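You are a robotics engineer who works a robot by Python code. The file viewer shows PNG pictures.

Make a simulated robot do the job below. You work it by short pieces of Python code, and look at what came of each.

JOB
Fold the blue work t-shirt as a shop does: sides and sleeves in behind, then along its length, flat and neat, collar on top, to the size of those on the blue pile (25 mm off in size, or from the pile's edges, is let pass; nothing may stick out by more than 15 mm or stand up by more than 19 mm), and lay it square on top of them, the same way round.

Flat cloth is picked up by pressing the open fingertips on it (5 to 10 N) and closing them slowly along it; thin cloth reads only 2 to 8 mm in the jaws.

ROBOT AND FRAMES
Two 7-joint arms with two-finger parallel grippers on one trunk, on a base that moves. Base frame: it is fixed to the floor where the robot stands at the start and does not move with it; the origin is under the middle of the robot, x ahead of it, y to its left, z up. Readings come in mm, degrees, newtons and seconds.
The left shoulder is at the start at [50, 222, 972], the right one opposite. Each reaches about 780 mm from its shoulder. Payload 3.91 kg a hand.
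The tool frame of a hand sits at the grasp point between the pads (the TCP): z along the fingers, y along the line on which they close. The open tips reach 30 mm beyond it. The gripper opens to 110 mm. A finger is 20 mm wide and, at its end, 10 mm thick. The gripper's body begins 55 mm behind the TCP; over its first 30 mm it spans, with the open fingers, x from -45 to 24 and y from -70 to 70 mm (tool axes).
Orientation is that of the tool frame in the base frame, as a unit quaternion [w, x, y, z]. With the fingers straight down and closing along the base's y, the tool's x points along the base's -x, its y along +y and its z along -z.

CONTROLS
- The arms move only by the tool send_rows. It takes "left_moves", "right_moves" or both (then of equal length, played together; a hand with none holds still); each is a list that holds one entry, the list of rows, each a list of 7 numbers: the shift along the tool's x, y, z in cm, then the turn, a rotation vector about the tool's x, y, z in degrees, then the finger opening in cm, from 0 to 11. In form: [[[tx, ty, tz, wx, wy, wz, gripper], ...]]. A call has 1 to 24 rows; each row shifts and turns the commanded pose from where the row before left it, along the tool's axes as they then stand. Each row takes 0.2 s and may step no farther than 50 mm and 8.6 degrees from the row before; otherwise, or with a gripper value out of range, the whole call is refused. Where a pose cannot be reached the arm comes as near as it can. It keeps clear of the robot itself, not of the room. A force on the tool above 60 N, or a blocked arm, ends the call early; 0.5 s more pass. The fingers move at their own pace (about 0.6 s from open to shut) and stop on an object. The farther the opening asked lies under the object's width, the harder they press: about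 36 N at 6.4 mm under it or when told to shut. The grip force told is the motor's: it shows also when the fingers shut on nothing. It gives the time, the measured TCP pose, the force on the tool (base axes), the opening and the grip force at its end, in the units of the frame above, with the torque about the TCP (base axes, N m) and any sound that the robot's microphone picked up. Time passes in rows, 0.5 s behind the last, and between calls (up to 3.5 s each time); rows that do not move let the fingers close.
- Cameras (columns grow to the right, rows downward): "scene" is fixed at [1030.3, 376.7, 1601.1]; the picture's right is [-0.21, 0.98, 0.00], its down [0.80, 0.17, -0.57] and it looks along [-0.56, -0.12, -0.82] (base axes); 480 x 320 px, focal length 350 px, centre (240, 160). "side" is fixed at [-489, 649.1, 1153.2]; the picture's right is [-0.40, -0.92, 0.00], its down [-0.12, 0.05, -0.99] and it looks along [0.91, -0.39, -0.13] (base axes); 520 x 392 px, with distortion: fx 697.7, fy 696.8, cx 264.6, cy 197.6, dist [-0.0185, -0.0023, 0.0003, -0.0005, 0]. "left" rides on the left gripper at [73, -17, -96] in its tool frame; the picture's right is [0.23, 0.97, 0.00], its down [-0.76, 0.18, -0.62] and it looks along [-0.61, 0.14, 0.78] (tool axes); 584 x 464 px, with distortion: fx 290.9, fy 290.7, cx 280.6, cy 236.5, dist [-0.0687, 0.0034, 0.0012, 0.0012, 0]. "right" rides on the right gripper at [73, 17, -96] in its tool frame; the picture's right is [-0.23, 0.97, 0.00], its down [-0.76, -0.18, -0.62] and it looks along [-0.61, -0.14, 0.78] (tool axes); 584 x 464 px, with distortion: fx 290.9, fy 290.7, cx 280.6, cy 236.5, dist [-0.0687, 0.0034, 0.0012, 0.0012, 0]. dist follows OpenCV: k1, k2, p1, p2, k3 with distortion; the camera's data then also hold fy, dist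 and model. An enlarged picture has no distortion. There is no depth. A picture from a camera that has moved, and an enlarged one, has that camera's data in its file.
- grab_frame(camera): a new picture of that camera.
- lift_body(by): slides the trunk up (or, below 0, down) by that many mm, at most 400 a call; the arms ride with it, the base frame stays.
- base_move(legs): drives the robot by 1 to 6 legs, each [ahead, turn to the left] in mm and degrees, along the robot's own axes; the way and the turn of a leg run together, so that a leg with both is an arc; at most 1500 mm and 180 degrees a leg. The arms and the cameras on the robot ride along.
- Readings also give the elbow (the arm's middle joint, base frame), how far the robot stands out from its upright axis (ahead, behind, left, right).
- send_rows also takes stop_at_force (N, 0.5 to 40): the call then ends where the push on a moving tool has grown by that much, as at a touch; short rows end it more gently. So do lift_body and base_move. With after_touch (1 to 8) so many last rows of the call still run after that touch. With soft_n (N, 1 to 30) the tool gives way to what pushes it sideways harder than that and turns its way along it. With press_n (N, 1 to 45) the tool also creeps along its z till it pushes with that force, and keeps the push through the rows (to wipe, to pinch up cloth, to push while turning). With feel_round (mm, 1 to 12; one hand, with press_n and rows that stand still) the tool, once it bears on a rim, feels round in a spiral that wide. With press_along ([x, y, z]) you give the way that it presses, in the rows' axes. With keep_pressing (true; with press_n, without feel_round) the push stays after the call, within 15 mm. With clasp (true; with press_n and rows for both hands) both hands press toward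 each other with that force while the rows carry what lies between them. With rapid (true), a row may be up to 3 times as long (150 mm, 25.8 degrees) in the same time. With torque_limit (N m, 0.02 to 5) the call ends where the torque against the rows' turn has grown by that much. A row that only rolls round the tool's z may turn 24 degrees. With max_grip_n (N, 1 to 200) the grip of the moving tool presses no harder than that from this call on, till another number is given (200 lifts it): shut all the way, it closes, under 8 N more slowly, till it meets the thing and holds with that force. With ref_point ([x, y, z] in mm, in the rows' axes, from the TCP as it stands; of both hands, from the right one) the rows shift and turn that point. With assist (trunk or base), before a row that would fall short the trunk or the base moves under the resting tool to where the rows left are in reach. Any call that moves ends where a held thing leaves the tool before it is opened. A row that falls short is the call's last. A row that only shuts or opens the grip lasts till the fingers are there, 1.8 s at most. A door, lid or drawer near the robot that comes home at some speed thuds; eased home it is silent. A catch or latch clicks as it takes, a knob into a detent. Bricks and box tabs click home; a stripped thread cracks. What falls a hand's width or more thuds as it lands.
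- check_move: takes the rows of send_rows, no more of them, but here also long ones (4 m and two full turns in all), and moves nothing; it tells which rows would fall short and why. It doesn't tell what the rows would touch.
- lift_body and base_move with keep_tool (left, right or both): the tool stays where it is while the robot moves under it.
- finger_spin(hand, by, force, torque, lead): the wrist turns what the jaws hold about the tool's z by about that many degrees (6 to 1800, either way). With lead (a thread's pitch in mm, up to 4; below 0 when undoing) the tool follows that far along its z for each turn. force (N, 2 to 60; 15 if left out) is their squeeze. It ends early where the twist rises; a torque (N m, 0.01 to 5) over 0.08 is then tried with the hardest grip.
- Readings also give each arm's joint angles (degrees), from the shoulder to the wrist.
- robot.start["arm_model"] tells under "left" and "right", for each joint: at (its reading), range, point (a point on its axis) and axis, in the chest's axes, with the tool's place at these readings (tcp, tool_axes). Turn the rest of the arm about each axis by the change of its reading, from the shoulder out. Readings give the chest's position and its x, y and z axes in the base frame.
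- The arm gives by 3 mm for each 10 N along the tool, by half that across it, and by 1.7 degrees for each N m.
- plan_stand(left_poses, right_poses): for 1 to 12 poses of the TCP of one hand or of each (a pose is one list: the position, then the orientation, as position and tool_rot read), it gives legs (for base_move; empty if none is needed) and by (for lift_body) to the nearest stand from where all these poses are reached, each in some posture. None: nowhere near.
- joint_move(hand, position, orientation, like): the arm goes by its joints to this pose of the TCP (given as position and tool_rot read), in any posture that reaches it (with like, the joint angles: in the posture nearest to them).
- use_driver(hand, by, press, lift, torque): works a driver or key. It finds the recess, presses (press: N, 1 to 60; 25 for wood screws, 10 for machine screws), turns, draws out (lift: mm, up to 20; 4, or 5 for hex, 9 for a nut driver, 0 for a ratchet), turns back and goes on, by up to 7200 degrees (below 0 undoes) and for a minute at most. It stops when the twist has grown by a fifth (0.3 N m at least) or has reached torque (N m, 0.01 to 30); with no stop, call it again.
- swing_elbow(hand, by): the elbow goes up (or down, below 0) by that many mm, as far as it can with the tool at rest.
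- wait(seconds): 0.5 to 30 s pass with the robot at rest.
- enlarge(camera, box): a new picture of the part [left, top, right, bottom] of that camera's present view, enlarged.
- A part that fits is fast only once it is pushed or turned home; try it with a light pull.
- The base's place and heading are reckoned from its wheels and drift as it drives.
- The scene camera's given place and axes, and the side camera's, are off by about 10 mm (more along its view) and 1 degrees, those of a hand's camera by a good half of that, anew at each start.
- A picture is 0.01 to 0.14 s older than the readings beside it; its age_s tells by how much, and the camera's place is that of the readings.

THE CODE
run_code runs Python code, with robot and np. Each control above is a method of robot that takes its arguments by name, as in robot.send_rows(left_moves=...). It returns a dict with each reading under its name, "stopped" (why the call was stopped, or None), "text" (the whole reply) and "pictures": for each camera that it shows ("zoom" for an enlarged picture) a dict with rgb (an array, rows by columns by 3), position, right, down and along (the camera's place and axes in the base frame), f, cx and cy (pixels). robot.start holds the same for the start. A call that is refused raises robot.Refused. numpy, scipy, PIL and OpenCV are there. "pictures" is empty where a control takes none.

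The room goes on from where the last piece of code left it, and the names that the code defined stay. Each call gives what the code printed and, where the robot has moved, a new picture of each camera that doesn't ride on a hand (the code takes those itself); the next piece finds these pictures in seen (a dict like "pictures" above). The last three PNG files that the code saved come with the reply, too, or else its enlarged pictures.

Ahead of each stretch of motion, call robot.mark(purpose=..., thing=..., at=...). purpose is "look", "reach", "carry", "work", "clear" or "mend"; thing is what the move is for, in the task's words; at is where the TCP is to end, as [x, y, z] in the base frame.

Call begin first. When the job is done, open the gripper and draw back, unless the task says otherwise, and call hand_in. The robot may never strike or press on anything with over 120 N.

Request:
begin()

```text
The code runs in /workdir/runs/start0.
time_s: 0.0
left_position: [361.3, 427.2, 1079.2]
left_tool_rot: [-0.001, -0.001, 1.0, -0.001]
left_ft_force: [0.0, 0.0, 0.0]
left_ft_torque: [0.0, 0.0, 0.0]
left_gripper_width: 109.9
left_gripper_force: 0.0
left_joint angles: [-3.6, 137.5, 12.0, 79.1, 136.6, -102.6, 1.4]
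left_elbow: [83.0, 420.0, 1192.0]
right_position: [340.4, 24.1, 1080.4]
right_tool_rot: [-0.001, 0.0, 1.0, -0.001]
right_ft_force: [0.0, 0.0, 0.0]
right_ft_torque: [0.0, 0.0, 0.0]
right_gripper_width: 109.9
right_gripper_force: 0.0
right_joint angles: [145.2, 5.9, -103.3, 76.7, -35.5, 98.1, -112.0]
right_elbow: [224.0, -234.0, 1214.0]
trunk travel left (down, up): [-214.0, 269.0]
robot x, y, heading: [0.8, -2.5, -0.1]
stands out: [410.0, 290.0, 500.0, 300.0]
chest position: [-0.0, 0.0, 971.9]
chest axes: [[1.0, 0.0, 0.0], [0.0, 1.0, 0.0], [0.0, 0.0, 1.0]]
at 0 s; pictures: scene, side
```

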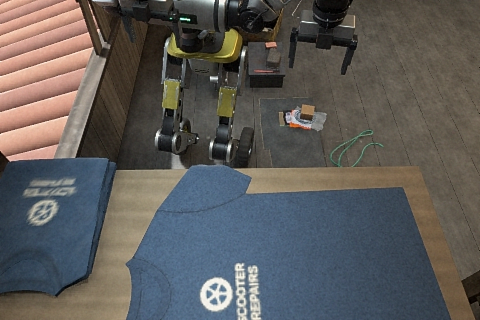

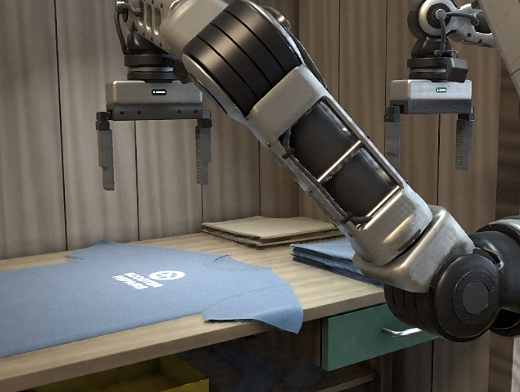

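```python
from PIL import Image
import cv2, json
print(robot.start.keys())
print({k:v for k,v in robot.start.items() if k not in('pictures','text')})
def save(p,name,s=1):
    im=Image.fromarray(np.asarray(p['rgb']).astype(np.uint8))
    if s!=1: im=im.resize((int(im.width*s),int(im.height*s)),Image.LANCZOS)
    im.save(name)
P0={}
for c in ['scene','side','left','right']:
    r=robot.grab_frame(camera=c)
    P0[c]=r['pictures'][c]
    print(c,{k:v for k,v in P0[c].items() if k!='rgb'})
save(P0['scene'],'scene.png',3);save(P0['left'],'left.png',2);save(P0['right'],'right.png',2)
```

```text
dict_keys(['stopped', 'text', 'time_s', 'left_position', 'left_tool_rot', 'left_ft_force', 'left_ft_torque', 'left_gripper_width', 'left_gripper_force', 'left_joint angles', 'left_elbow', 'right_position', 'right_tool_rot', 'right_ft_force', 'right_ft_torque', 'right_gripper_width', 'right_gripper_force', 'right_joint angles', 'right_elbow', 'trunk travel left (down, up)', 'robot x, y, heading', 'stands out', 'chest position', 'chest axes', 'pictures', 'arm_model'])
{'stopped': None, 'time_s': 0.0, 'left_position': [361.3, 427.2, 1079.2], 'left_tool_rot': [-0.001, -0.001, 1.0, -0.001], 'left_ft_force': [0.0, 0.0, 0.0], 'left_ft_torque': [0.0, 0.0, 0.0], 'left_gripper_width': 109.9, 'left_gripper_force': 0.0, 'left_joint angles': [-3.6, 137.5, 12.0, 79.1, 136.6, -102.6, 1.4], 'left_elbow': [83.0, 420.0, 1192.0], 'right_position': [340.4, 24.1, 1080.4], 'right_tool_rot': [-0.001, 0.0, 1.0, -0.001], 'right_ft_force': [0.0, 0.0, 0.0], 'right_ft_torque': [0.0, 0.0, 0.0], 'right_gripper_width': 109.9, 'right_gripper_force': 0.0, 'right_joint angles': [145.2, 5.9, -103.3, 76.7, -35.5, 98.1, -112.0], 'right_elbow': [224.0, -234.0, 1214.0], 'trunk travel left (down, up)': [-214.0, 269.0], 'robot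 x, y, heading': [0.8, -2.5, -0.1], 'stands out': [410.0, 290.0, 500.0, 300.0], 'chest position': [-0.0, 0.0, 971.9], 'chest axes': [[1.0, 0.0, 0.0], [0.0, 1.0, 0.0], [0.0, 0.0, 1.0]], 'arm_model': {'left': {'at': [-3.57, 137.48, 12.02, 79.08, 136.57, -102.64, 1.44], 'range': [[-66.0, 170.0], [-23.0, 147.0], [-147.0, 147.0], [2.0, 144.0], [-164.0, 164.0], [-115.0, 115.0], [-172.0, 172.0]], 'point': [[50.0, 157.8, 0.0], [50.0, 222.2, 0.0], [54.1, 282.6, 65.7], [83.4, 420.3, 220.5], [170.5, 432.1, 254.7], [361.6, 427.6, 297.3], [361.5, 427.5, 242.3]], 'axis': [[0.0, -1.0, 0.0], [0.9981, 0.0, -0.0623], [-0.0459, -0.6758, -0.7356], [0.1667, 0.7209, -0.6727], [-0.9758, 0.0228, -0.2174], [-0.0238, -0.9997, 0.0023], [0.0015, 0.0023, 1.0]], 'slides': [False, False, False, False, False, False, False], 'tcp': [361.3, 427.2, 107.3], 'tool_axes': [[-1.0, -0.0013, 0.0015], [-0.0013, 1.0, -0.0022], [-0.0015, -0.0023, -1.0]]}, 'right': {'at': [145.2, 5.94, -103.35, 76.72, -35.46, 98.12, -112.02], 'range': [[-66.0, 170.0], [-23.0, 147.0], [-147.0, 147.0], [2.0, 144.0], [-164.0, 164.0], [-115.0, 115.0], [-172.0, 172.0]], 'point': [[50.0, -157.8, 0.0], [50.0, -222.2, 0.0], [100.7, -231.5, 72.9], [223.9, -233.7, 242.1], [268.0, -155.5, 271.1], [340.6, 24.3, 298.5], [340.5, 24.2, 243.5]], 'axis': [[0.0, -1.0, 0.0], [0.8211, 0.0, -0.5707], [0.5677, -0.1035, 0.8167], [-0.7853, 0.2296, 0.5749], [0.3708, 0.9181, 0.1399], [-0.9273, 0.3744, 0.0007], [-0.0012, -0.0011, -1.0]], 'slides': [False, False, False, False, False, False, False], 'tcp': [340.4, 24.1, 108.5], 'tool_axes': [[-1.0, -0.0006, 0.0012], [-0.0006, 1.0, -0.0011], [-0.0012, -0.0011, -1.0]]}}}
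scene {'position': array([1030.3,  376.7, 1601.1]), 'right': array([-0.2053,  0.9787,  0.    ]), 'down': array([ 0.804 ,  0.1686, -0.5702]), 'along': array([-0.558 , -0.117 , -0.8215]), 'f': 350.5, 'cx': 240.0, 'cy': 160.0, 'age_s': 0.101}
side {'position': array([-489. ,  649.1, 1153.2]), 'right': array([-0.3963, -0.9181,  0.    ]), 'down': array([-0.1228,  0.053 , -0.991 ]), 'along': array([ 0.9099, -0.3928, -0.1338]), 'f': 697.7, 'cx': 264.6, 'cy': 197.6, 'fy': 696.8, 'dist': array([-0.0185, -0.0023,  0.0003, -0.0005,  0.    ]), 'model': 'radial', 'age_s': 0.071}
left {'position': array([ 288.7,  412. , 1175.5]), 'right': array([-0.2291,  0.9734, -0.0025]), 'down': array([0.7627, 0.1811, 0.6209]), 'along': array([ 0.6048,  0.1403, -0.7839]), 'f': 290.9, 'cx': 280.6, 'cy': 236.5, 'fy': 290.7, 'dist': array([-0.0687,  0.0034,  0.0012,  0.0012,  0.    ]), 'model': 'radial', 'age_s': 0.099}
right {'position': array([ 268.8,   41.5, 1176.2]), 'right': array([ 0.2256,  0.9742, -0.0023]), 'down': array([ 0.7631, -0.1752,  0.6222]), 'along': array([ 0.6057, -0.1422, -0.7829]), 'f': 290.9, 'cx': 280.6, 'cy': 236.5, 'fy': 290.7, 'dist': array([-0.0687,  0.0034,  0.0012,  0.0012,  0.    ]), 'model': 'radial', 'age_s': 0.096}
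at 0 s; pictures: scene.png, left.png, right.png
```

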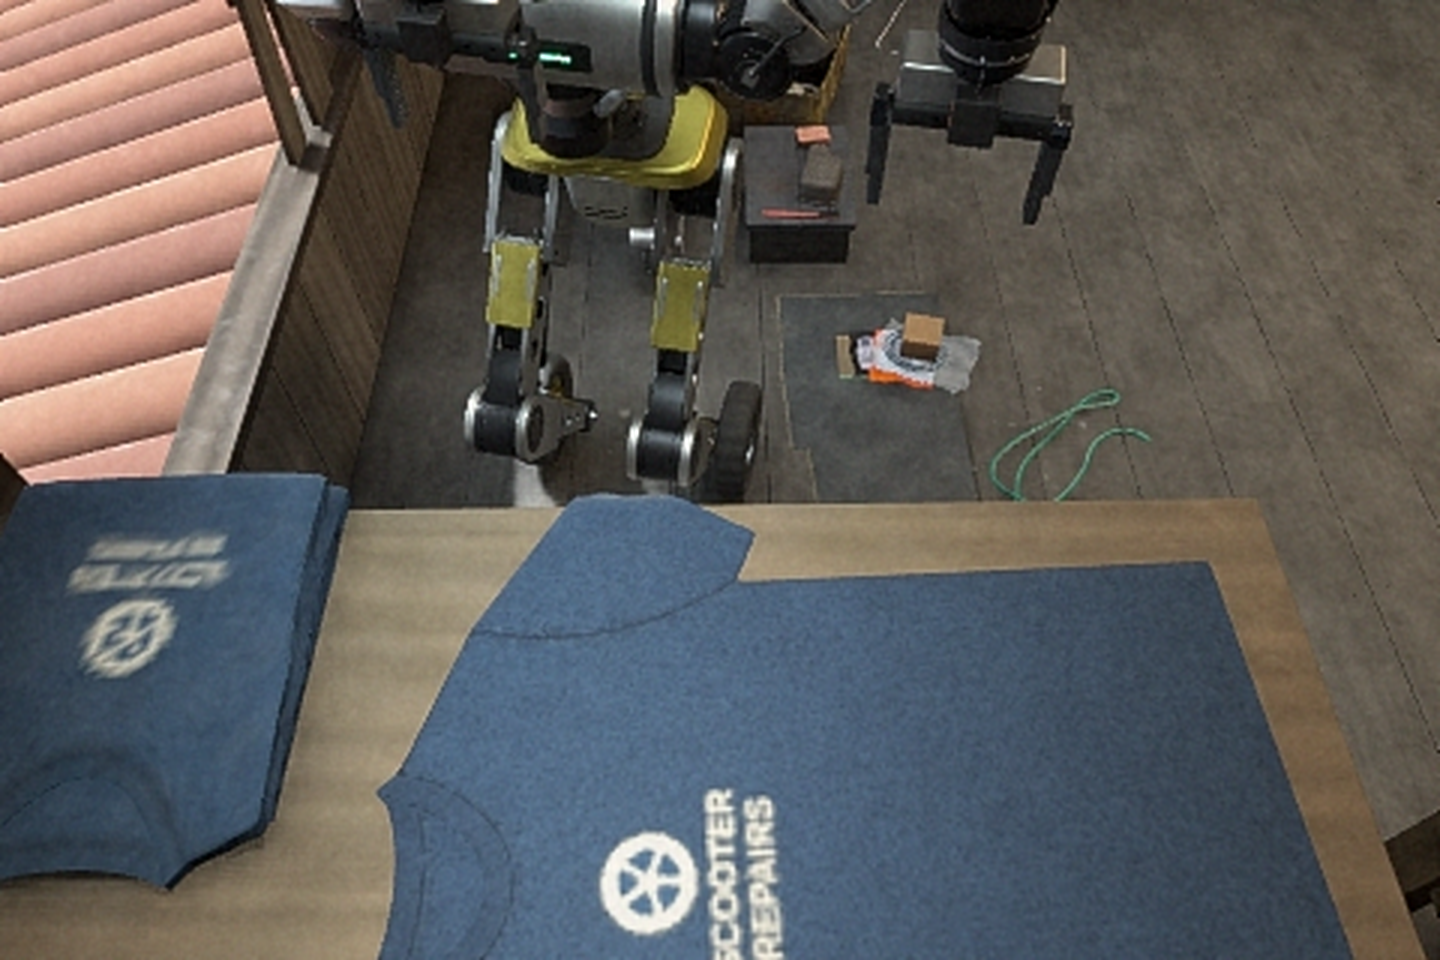

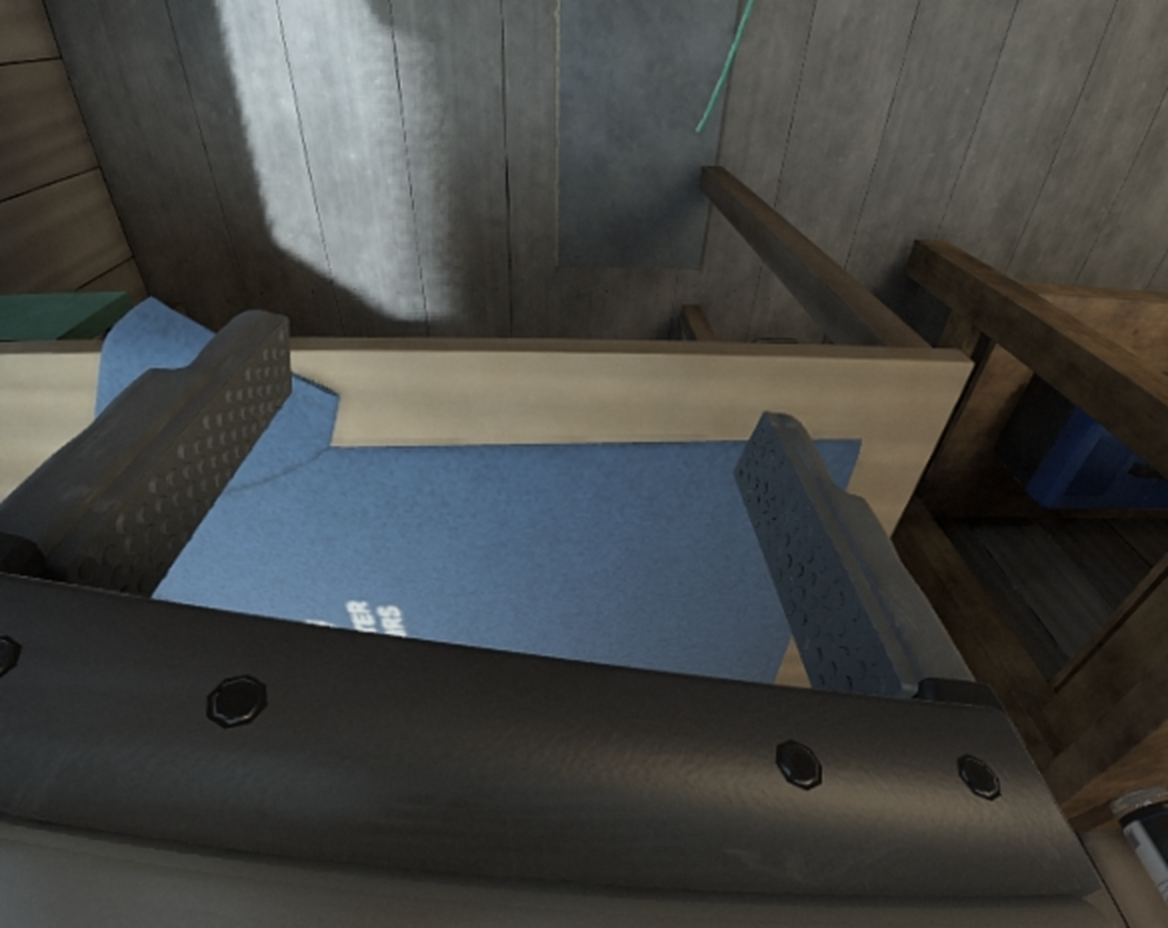

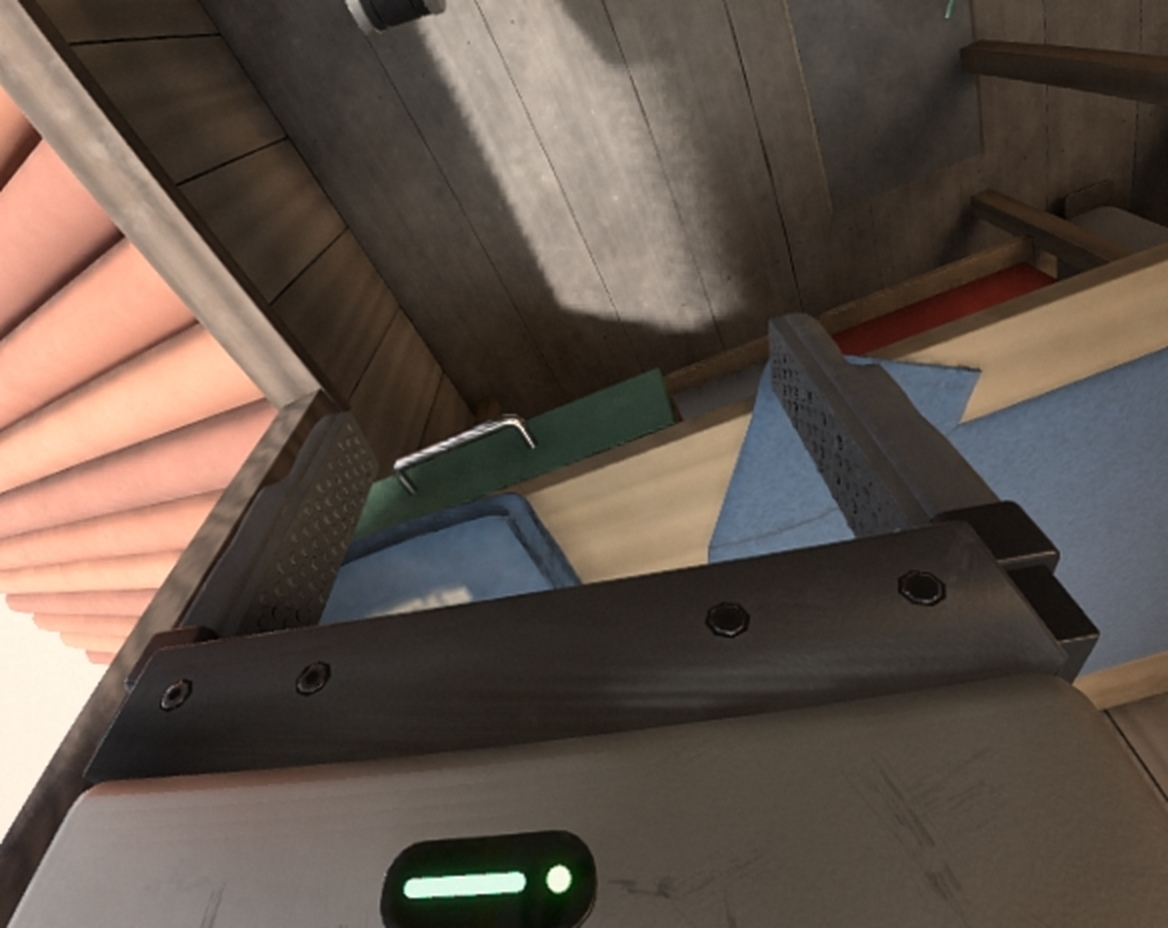

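```python
Z={}
for n,(c,b) in {'s1':('side',[0,200,260,392]),'s2':('side',[180,190,420,370]),'c1':('scene',[0,140,180,320])}.items():
    r=robot.enlarge(camera=c,box=b); Z[n]=r['pictures']['zoom']; print(n,Z[n]['rgb'].shape,{k:v for k,v in Z[n].items() if k!='rgb'})
    save(Z[n],n+'.png',1)
```

```text
s1 (392, 520, 3) {'position': array([-489. ,  649.1, 1153.2]), 'right': array([-0.3963, -0.9181,  0.    ]), 'down': array([-0.1228,  0.053 , -0.991 ]), 'along': array([ 0.9099, -0.3928, -0.1338]), 'f': 1390.8, 'cx': 529.0, 'cy': -1.3, 'age_s': 0.071}
s2 (392, 520, 3) {'position': array([-489. ,  649.1, 1153.2]), 'right': array([-0.3963, -0.9181,  0.    ]), 'down': array([-0.1228,  0.053 , -0.991 ]), 'along': array([ 0.9099, -0.3928, -0.1338]), 'f': 1508.9, 'cx': 183.0, 'cy': 16.9, 'age_s': 0.071}
c1 (320, 480, 3) {'position': array([1030.3,  376.7, 1601.1]), 'right': array([-0.2053,  0.9787,  0.    ]), 'down': array([ 0.804 ,  0.1686, -0.5702]), 'along': array([-0.558 , -0.117 , -0.8215]), 'f': 623.1, 'cx': 426.7, 'cy': 35.6, 'age_s': 0.101}
at 0 s; pictures: s1.png, s2.png, c1.png
```

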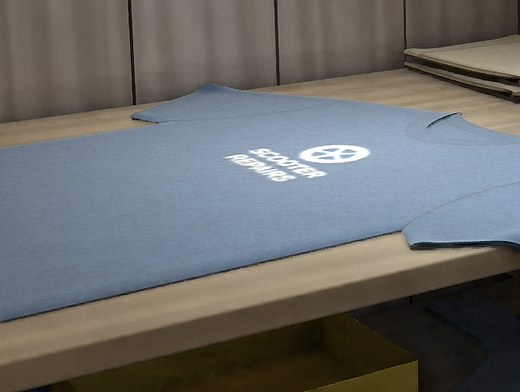

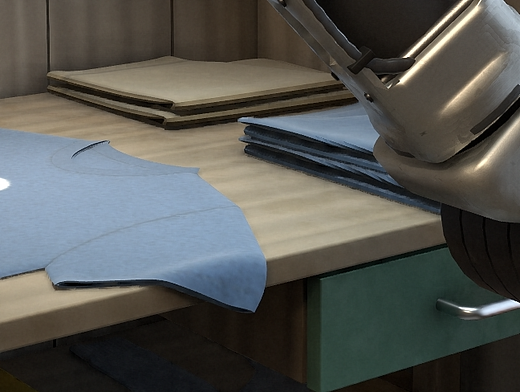

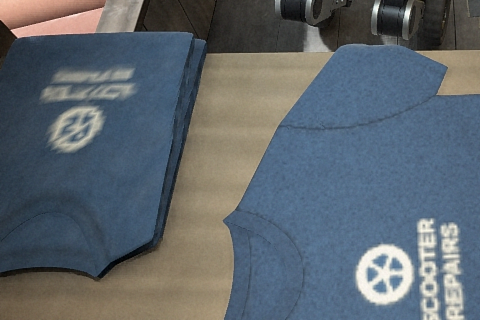

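```python
def ray(p,u,v):
    f=p['f']; fy=p.get('fy',f)
    if 'dist' in p and p['dist'] is not None:
        K=np.array([[f,0,p['cx']],[0,fy,p['cy']],[0,0,1.]])
        x,y=cv2.undistortPoints(np.array([[[u,v]]],float),K,np.array(p['dist'],float))[0,0]
    else: x,y=(u-p['cx'])/f,(v-p['cy'])/fy
    d=np.array(p['along'])+x*np.array(p['right'])+y*np.array(p['down'])
    return np.array(p['position'],float),d/np.linalg.norm(d)
def onz(p,u,v,z):
    o,d=ray(p,u,v); return o+d*(z-o[2])/d[2]
def tri(*obs):
    A=np.zeros((3,3));b=np.zeros(3);R=[]
    for p,u,v in obs:
        o,d=ray(p,u,v);M=np.eye(3)-np.outer(d,d);A+=M;b+=M@o;R.append((o,M))
    X=np.linalg.solve(A,b)
    return X.round(1),[round(float(np.linalg.norm(M@(X-o))),1) for o,M in R]
def proj(p,X):
    X=np.atleast_2d(np.asarray(X,float))-np.array(p['position'])
    z=X@np.array(p['along']);x=X@np.array(p['right'])/z;y=X@np.array(p['down'])/z
    if 'dist' in p and p['dist'] is not None:
        k1,k2,p1,p2,k3=p['dist'];r2=x*x+y*y;s=1+k1*r2+k2*r2**2+k3*r2**3
        x,y=x*s+2*p1*x*y+p2*(r2+2*x*x),y*s+p1*(r2+2*y*y)+2*p2*x*y
        bad=r2>3.5
        x=np.where(bad,1e4,x)
    x=np.where(z<=0,1e4,x)
    return np.c_[p['f']*x+p['cx'],p.get('fy',p['f'])*y+p['cy']]
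def ortho(p,z,xr=(300,1150),yr=(-500,800),s=1.0,grid=True):
    # top view: up = +x, left = +y
    xs=np.arange(xr[1],xr[0],-1/s);ys=np.arange(yr[1],yr[0],-1/s)
    YY,XX=np.meshgrid(ys,xs)
    uv=proj(p,np.c_[XX.ravel(),YY.ravel(),np.full(XX.size,z)]).astype(np.float32)
    im=cv2.remap(np.asarray(p['rgb']).astype(np.uint8),uv[:,0].reshape(XX.shape),uv[:,1].reshape(XX.shape),cv2.INTER_CUBIC)
    if grid:
        im=np.ascontiguousarray(im);ov=im.copy()
        for x in range(int(np.ceil(xr[0]/100)*100),xr[1],100):
            r=int((xr[1]-x)*s);cv2.line(ov,(0,r),(im.shape[1],r),(255,255,0),1);cv2.putText(im,str(x),(2,r-2),0,0.45,(255,255,0),1);cv2.putText(ov,str(x),(2,r-2),0,0.45,(255,255,0),1)
        for y in range(int(np.ceil(yr[0]/100)*100),yr[1],100):
            c=int((yr[1]-y)*s);cv2.line(ov,(c,0),(c,im.shape[0]),(255,255,0),1);cv2.putText(im,str(y),(c+2,12),0,0.45,(255,255,0),1);cv2.putText(ov,str(y),(c+2,12),0,0.45,(255,255,0),1)
        im=cv2.addWeighted(im,0.65,ov,0.35,0)
    return im
S,L,R_,D=P0['scene'],P0['left'],P0['right'],P0['side']
print('armpit',tri((S,738/3,581/3),(L,331/2,447/2),(R_,958/2,427/2),(Z['s1'],402,231)))
print('armpit LR',tri((L,331/2,447/2),(R_,958/2,427/2)))
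print('cuff',tri((S,754/3,534/3),(L,339/2,396/2),(R_,980/2,371/2),(Z['s1'],411,247)))
print('cuff LR',tri((L,339/2,396/2),(R_,980/2,371/2)))
print('hem',tri((S,1210/3,562/3),(L,861/2,439/2)))
print('table corner',tri((S,1256/3,500/3),(L,973/2,362/2)))
print('logo',tri((S,649/3,883/3),(Z['s1'],334,154)))
print('collar',tri((S,378/3,793/3),(Z['s2'],199,168)))
print('pile neck',tri((S,168/3,886/3),(Z['s2'],239,120)))
```

```text
armpit (array([589.2, 296.8, 802.3]), [3.3, 4.2, 5.8, 3.2])
armpit LR (array([589.1, 293.7, 800.9]), [4.0, 4.0])
cuff (array([539.4, 303.5, 803.3]), [1.3, 4.0, 6.5, 5.2])
cuff LR (array([538.2, 300.4, 802.2]), [4.3, 4.3])
hem (array([486.7, 700.6, 804.5]), [0.0, 0.0])
table corner (array([406.4, 748.6, 800.1]), [1.3, 1.3])
logo (array([850.5, 286.1, 809.1]), [0.4, 0.4])
collar (array([827.9,  66.2, 808.8]), [2.6, 2.6])
pile neck (array([929.4, -33.6, 833.4]), [6.0, 6.0])
at 0 s; pictures: none, as the robot has not moved
```

```python
xr=(300,1450);yr=(-550,850)
Image.fromarray(ortho(S,803,xr,yr,0.9)).save('o1.png')
big=robot.enlarge(camera='side',box=[0,200,400,392])['pictures']['zoom']
Image.fromarray(ortho(D,803,xr,yr,0.9)).save('o2.png')
Image.fromarray(ortho(R_,803,xr,yr,0.9)).save('o3.png')
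```

```text
at 0 s; pictures: o1.png, o2.png, o3.png
```

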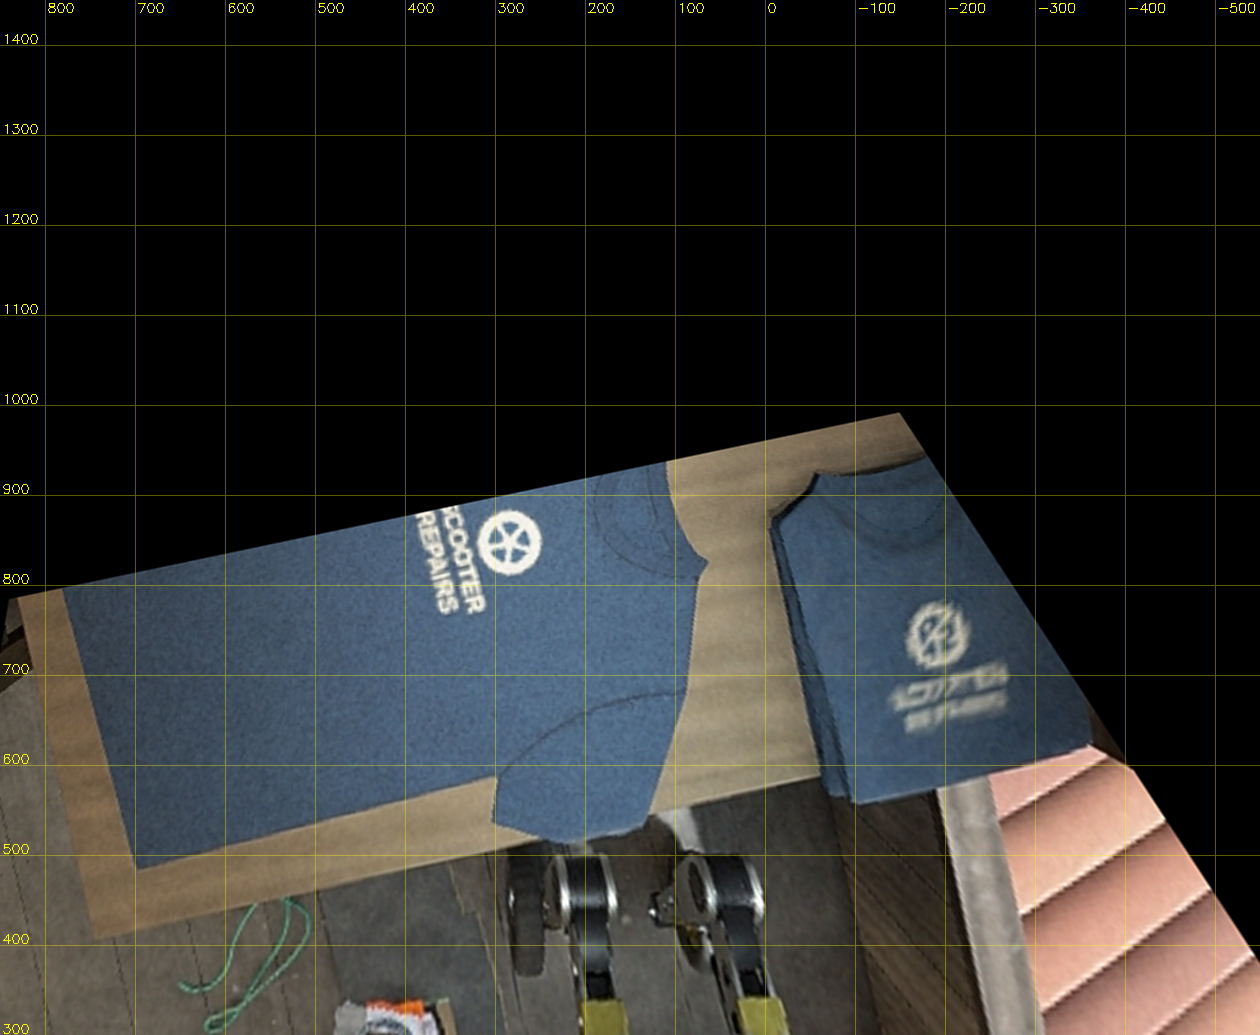

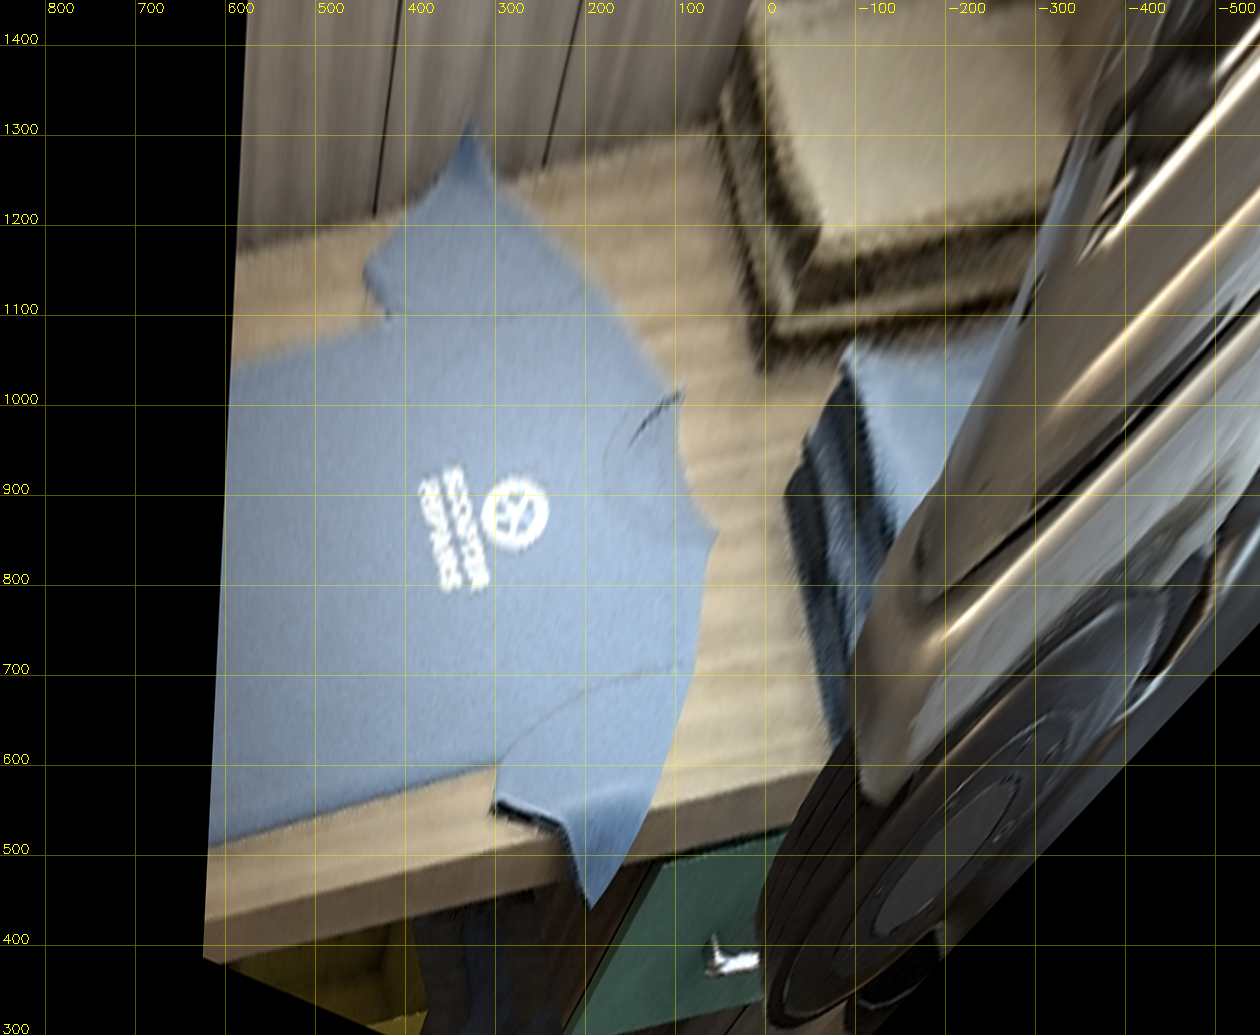

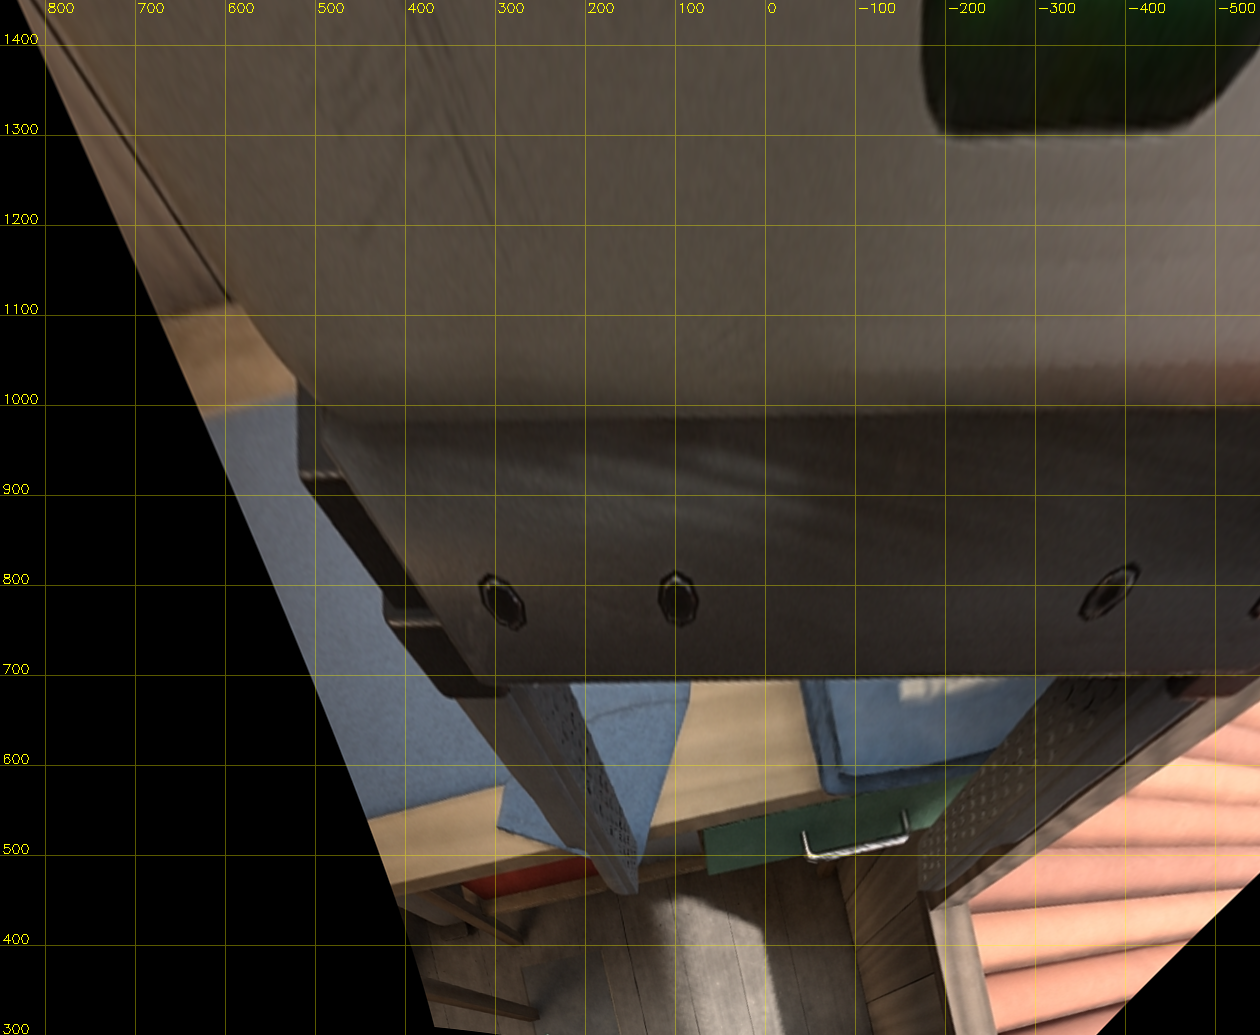

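```python
import os, shutil
print(os.cpu_count())
def zoom(c,b,n=None,s=2):
    p=robot.enlarge(camera=c,box=b)['pictures']['zoom']
    if n: save(p,n,s)
    return p
Z['p1']=zoom('scene',[0,150,120,230],'a.png',2)
Z['p2']=zoom('scene',[0,230,120,310],'b.png',2)
Z['p3']=zoom('side',[270,215,390,305],'c.png',2)
```

```text
2
at 0 s; pictures: a.png, b.png, c.png
```

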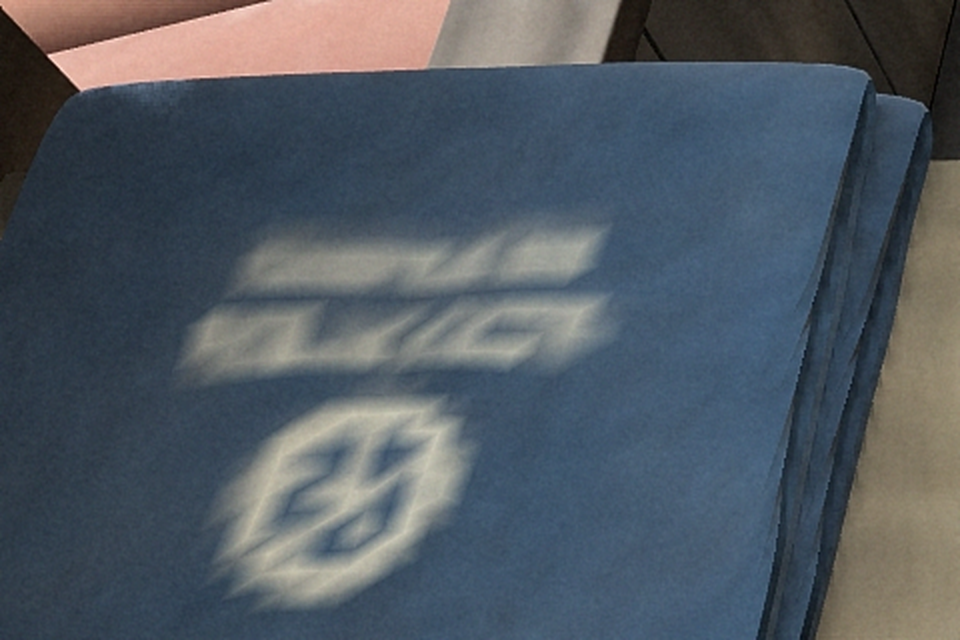

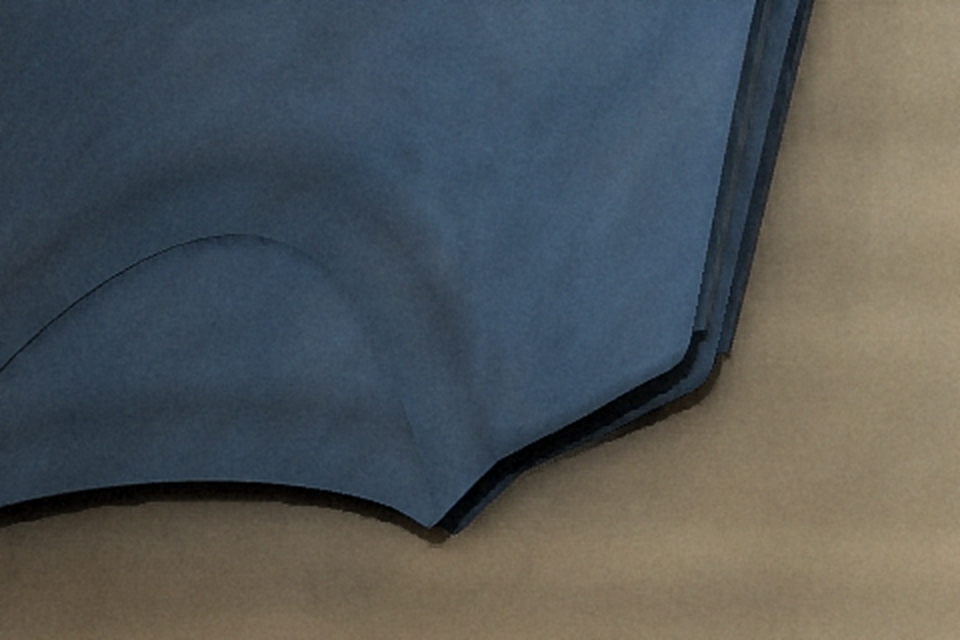

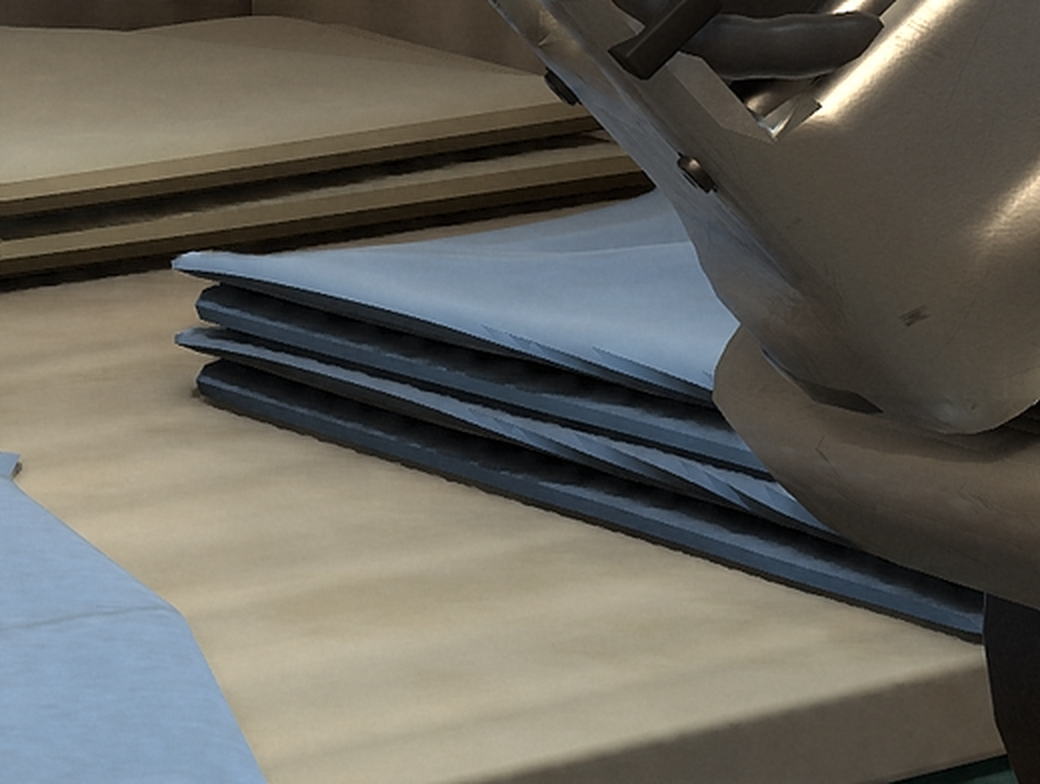

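```python
print('pile shoulder',tri((Z['p2'],688/2,358/2),(Z['p3'],175/2,262/2)))
print('pile hem corner low',tri((Z['p2'],732/2,352/2),(Z['p3'],198/2,385/2)))
print('pile near-left top',tri((Z['p1'],868/2,78/2),(R_,508/2,515/2)))
print('sleeve tip',tri((L,152/2,296/2),(Z['s2'],254,312)))
a=onz(S,1256/3,500/3,800);b=onz(S,350/3,509/3,800);print(a,b,np.degrees(np.arctan2(b[0]-a[0],a[1]-b[1])))
a=onz(L,973/2,362/2,800);b=onz(L,300/2,349/2,800);print(a,b,np.degrees(np.arctan2(b[0]-a[0],a[1]-b[1])))
a=onz(R_,1168/2,264/2,800);b=onz(R_,525/2,497/2,800);print(a,b,np.degrees(np.arctan2(b[0]-a[0],a[1]-b[1])))
TH=np.radians(12.8);EU=np.array([np.cos(TH),np.sin(TH),0]);EV=np.array([-np.sin(TH),np.cos(TH),0]);EZ=np.array([0,0,1.])
O=np.array([406.4,748.6,0]);O=O-EV*(O@EV)
def W(u,v,z): return O+u*EU+v*EV+z*EZ
def T(X): X=np.asarray(X,float);return np.array([(X-O)@EU,(X-O)@EV,X[2]])
def tiles(c,box,nx,ny):
    l,t,r,b=box;out=[]
    for i in range(nx):
        for j in range(ny):
            w=(r-l)/nx;h=(b-t)/ny
            Wd,Hd={'scene':(480,320),'side':(520,392)}.get(c,(584,464))
            bb=[max(0,int(l+i*w-3)),max(0,int(t+j*h-3)),min(Wd,int(l+(i+1)*w+3)),min(Hd,int(t+(j+1)*h+3))]
            out.append(robot.enlarge(camera=c,box=bb)['pictures']['zoom'])
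    return out
def top(ps,z,ur=(-120,760),vr=(-560,760),s=1.0,grid=50):
    if isinstance(ps,dict): ps=[ps]
    us=np.arange(ur[1],ur[0],-1/s);vs=np.arange(vr[1],vr[0],-1/s)
    VV,UU=np.meshgrid(vs,us)
    X=O+UU.reshape(-1,1)*EU+VV.reshape(-1,1)*EV+z*EZ
    im=np.zeros(UU.shape+(3,),np.uint8)
    for p in ps:
        uv=proj(p,X).astype(np.float32);h,w=p['rgb'].shape[:2]
        mx,my=uv[:,0].reshape(UU.shape),uv[:,1].reshape(UU.shape)
        ok=(mx>=0)&(mx<=w-1)&(my>=0)&(my<=h-1)
        t=cv2.remap(np.asarray(p['rgb']).astype(np.uint8),mx,my,cv2.INTER_LINEAR)
        im[ok]=t[ok]
    if grid:
        ov=im.copy()
        for x in range(int(np.ceil(ur[0]/grid)*grid),ur[1],grid):
            r=int(round((ur[1]-x)*s));cv2.line(ov,(0,r),(im.shape[1],r),(255,255,0),1)
            for q in(im,ov):cv2.putText(q,str(x),(2,r-2),0,0.4,(255,255,0),1)
        for y in range(int(np.ceil(vr[0]/grid)*grid),vr[1],grid):
            c=int(round((vr[1]-y)*s));cv2.line(ov,(c,0),(c,im.shape[0]),(255,255,0),1)
            for q in(im,ov):cv2.putText(q,str(y),(c+2,12),0,0.4,(255,255,0),1)
        im=cv2.addWeighted(im,0.78,ov,0.22,0)
    return im
TS0=tiles('scene',[0,140,480,320],3,2)
TD0=tiles('side',[0,205,400,365],3,2)
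Image.fromarray(top(TS0,804)).save('o1.png')
Image.fromarray(top(TD0,808)).save('o2.png')
Image.fromarray(top(TS0,836,(-80,420),(-560,-100),2)).save('o3.png')
print(O)
```

```text
pile shoulder (array([874.8,   2.4, 842. ]), [3.7, 3.7])
pile hem corner low (array([ 8.650e+02, -1.000e-01,  8.122e+02]), [3.1, 3.1])
pile near-left top (array([575.3, -77.8, 824.8]), [3.0, 3.0])
sleeve tip (array([502.8, 159.1, 779.6]), [3.3, 3.3])
[407.24241524 747.34101115 800.        ] [586.71814177 -60.32549888 800.        ] 12.528421017976946
[406.26369022 750.31049825 800.        ] [511.09075366 270.89688244 800.        ] 12.333992931033656
[473.01569388 421.91058885 800.        ] [578.4620255  -62.89384506 800.        ] 12.270874643841237
[548.18206514 124.54390952   0.        ]
at 0 s; pictures: o1.png, o2.png, o3.png
```

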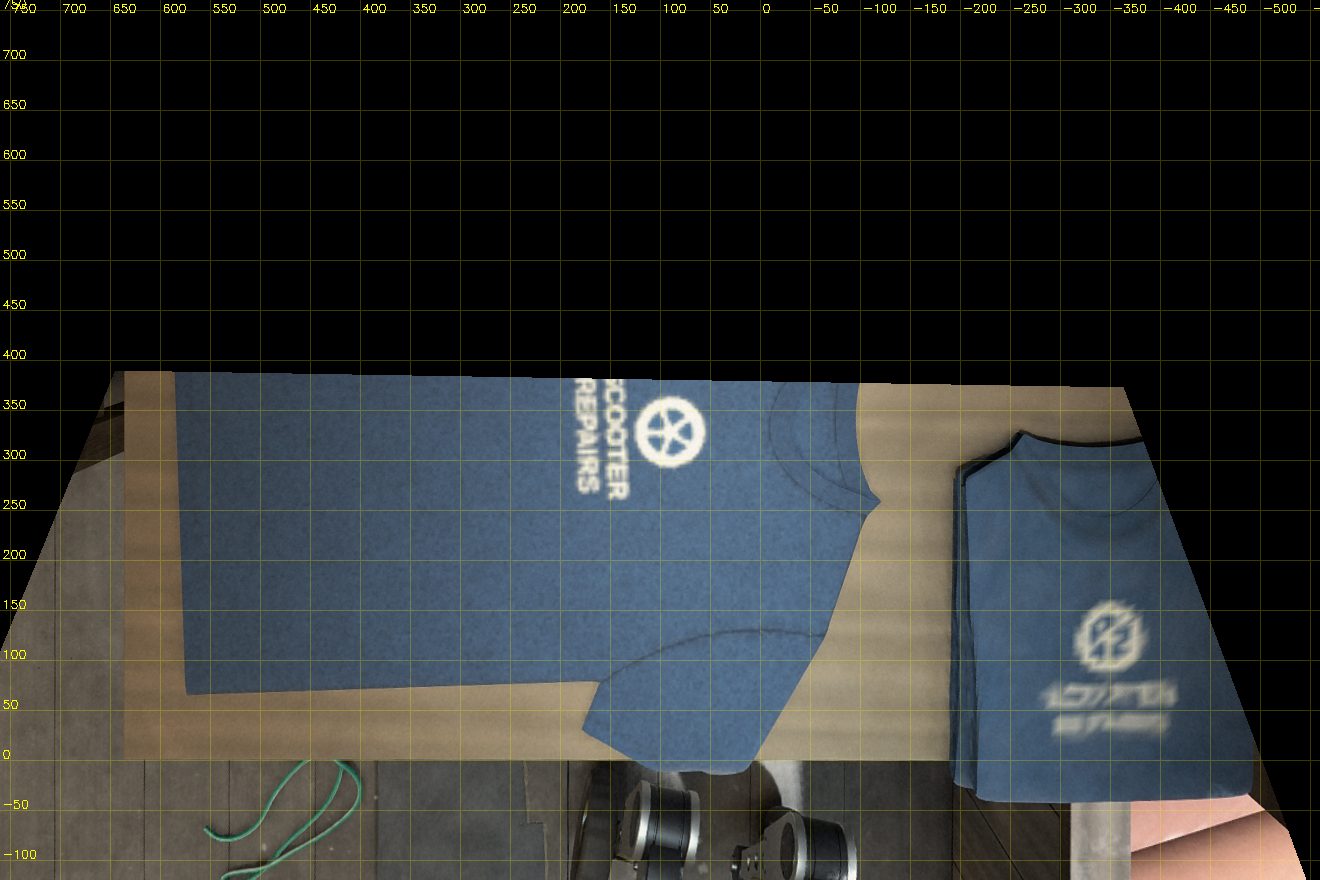

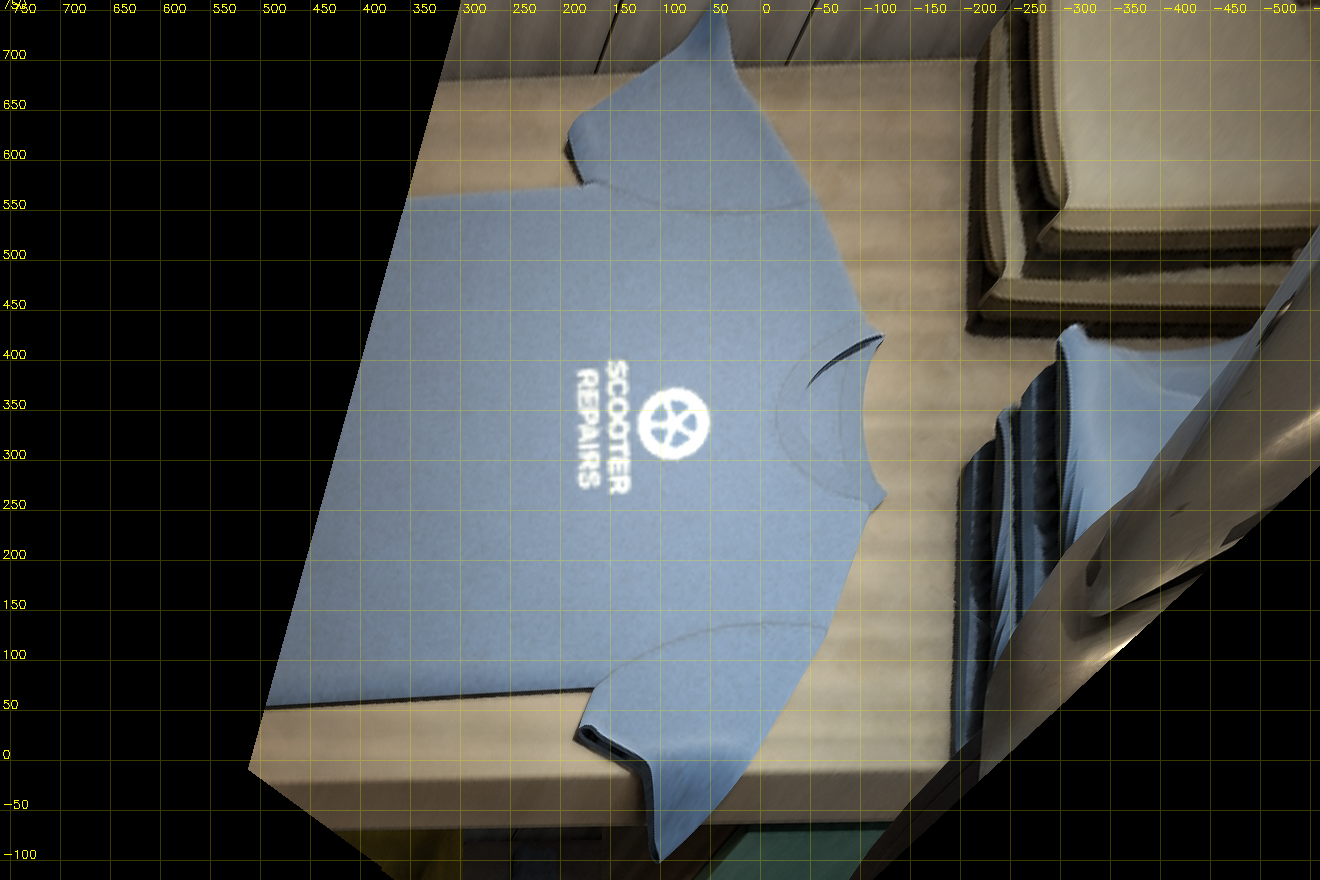

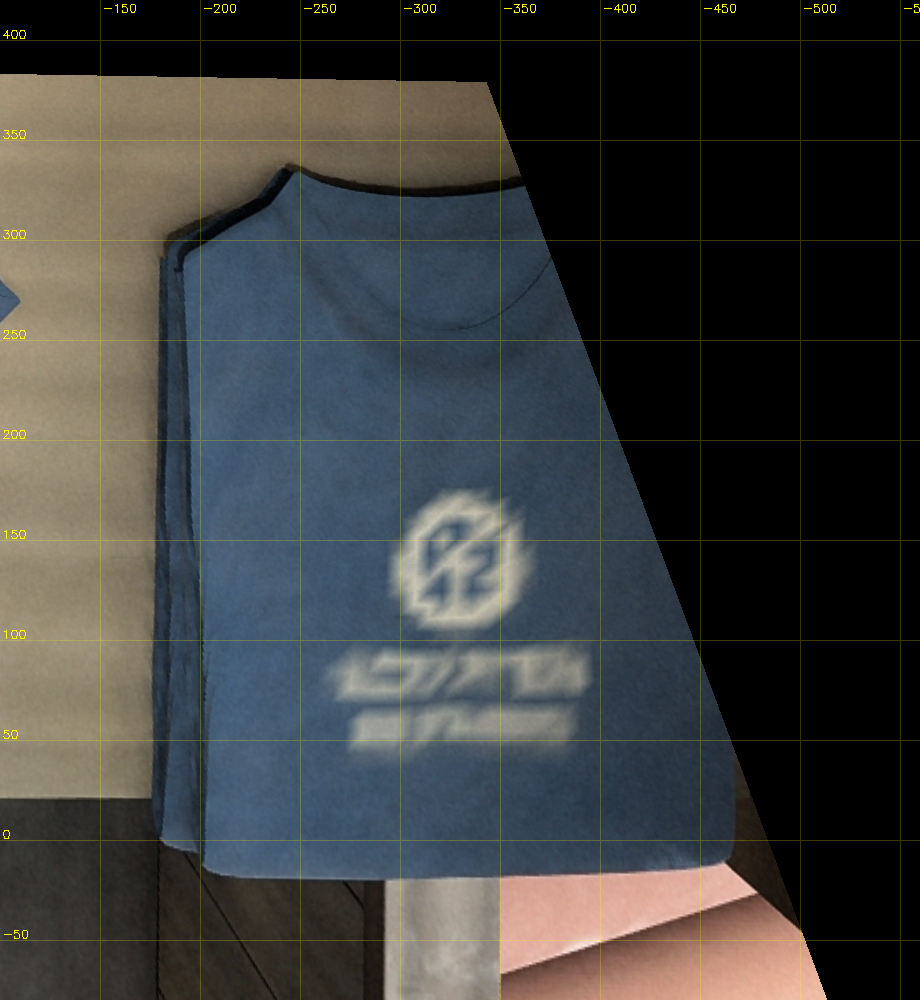

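```python
Z['legs']=zoom('scene',[130,20,290,180],'a.png',2.5)
Z['under']=zoom('side',[0,300,260,392],'b.png',2.5)
Z['ru']=zoom('right',[150,0,584,300],'c.png',2)
```

```text
at 0 s; pictures: a.png, b.png, c.png
```

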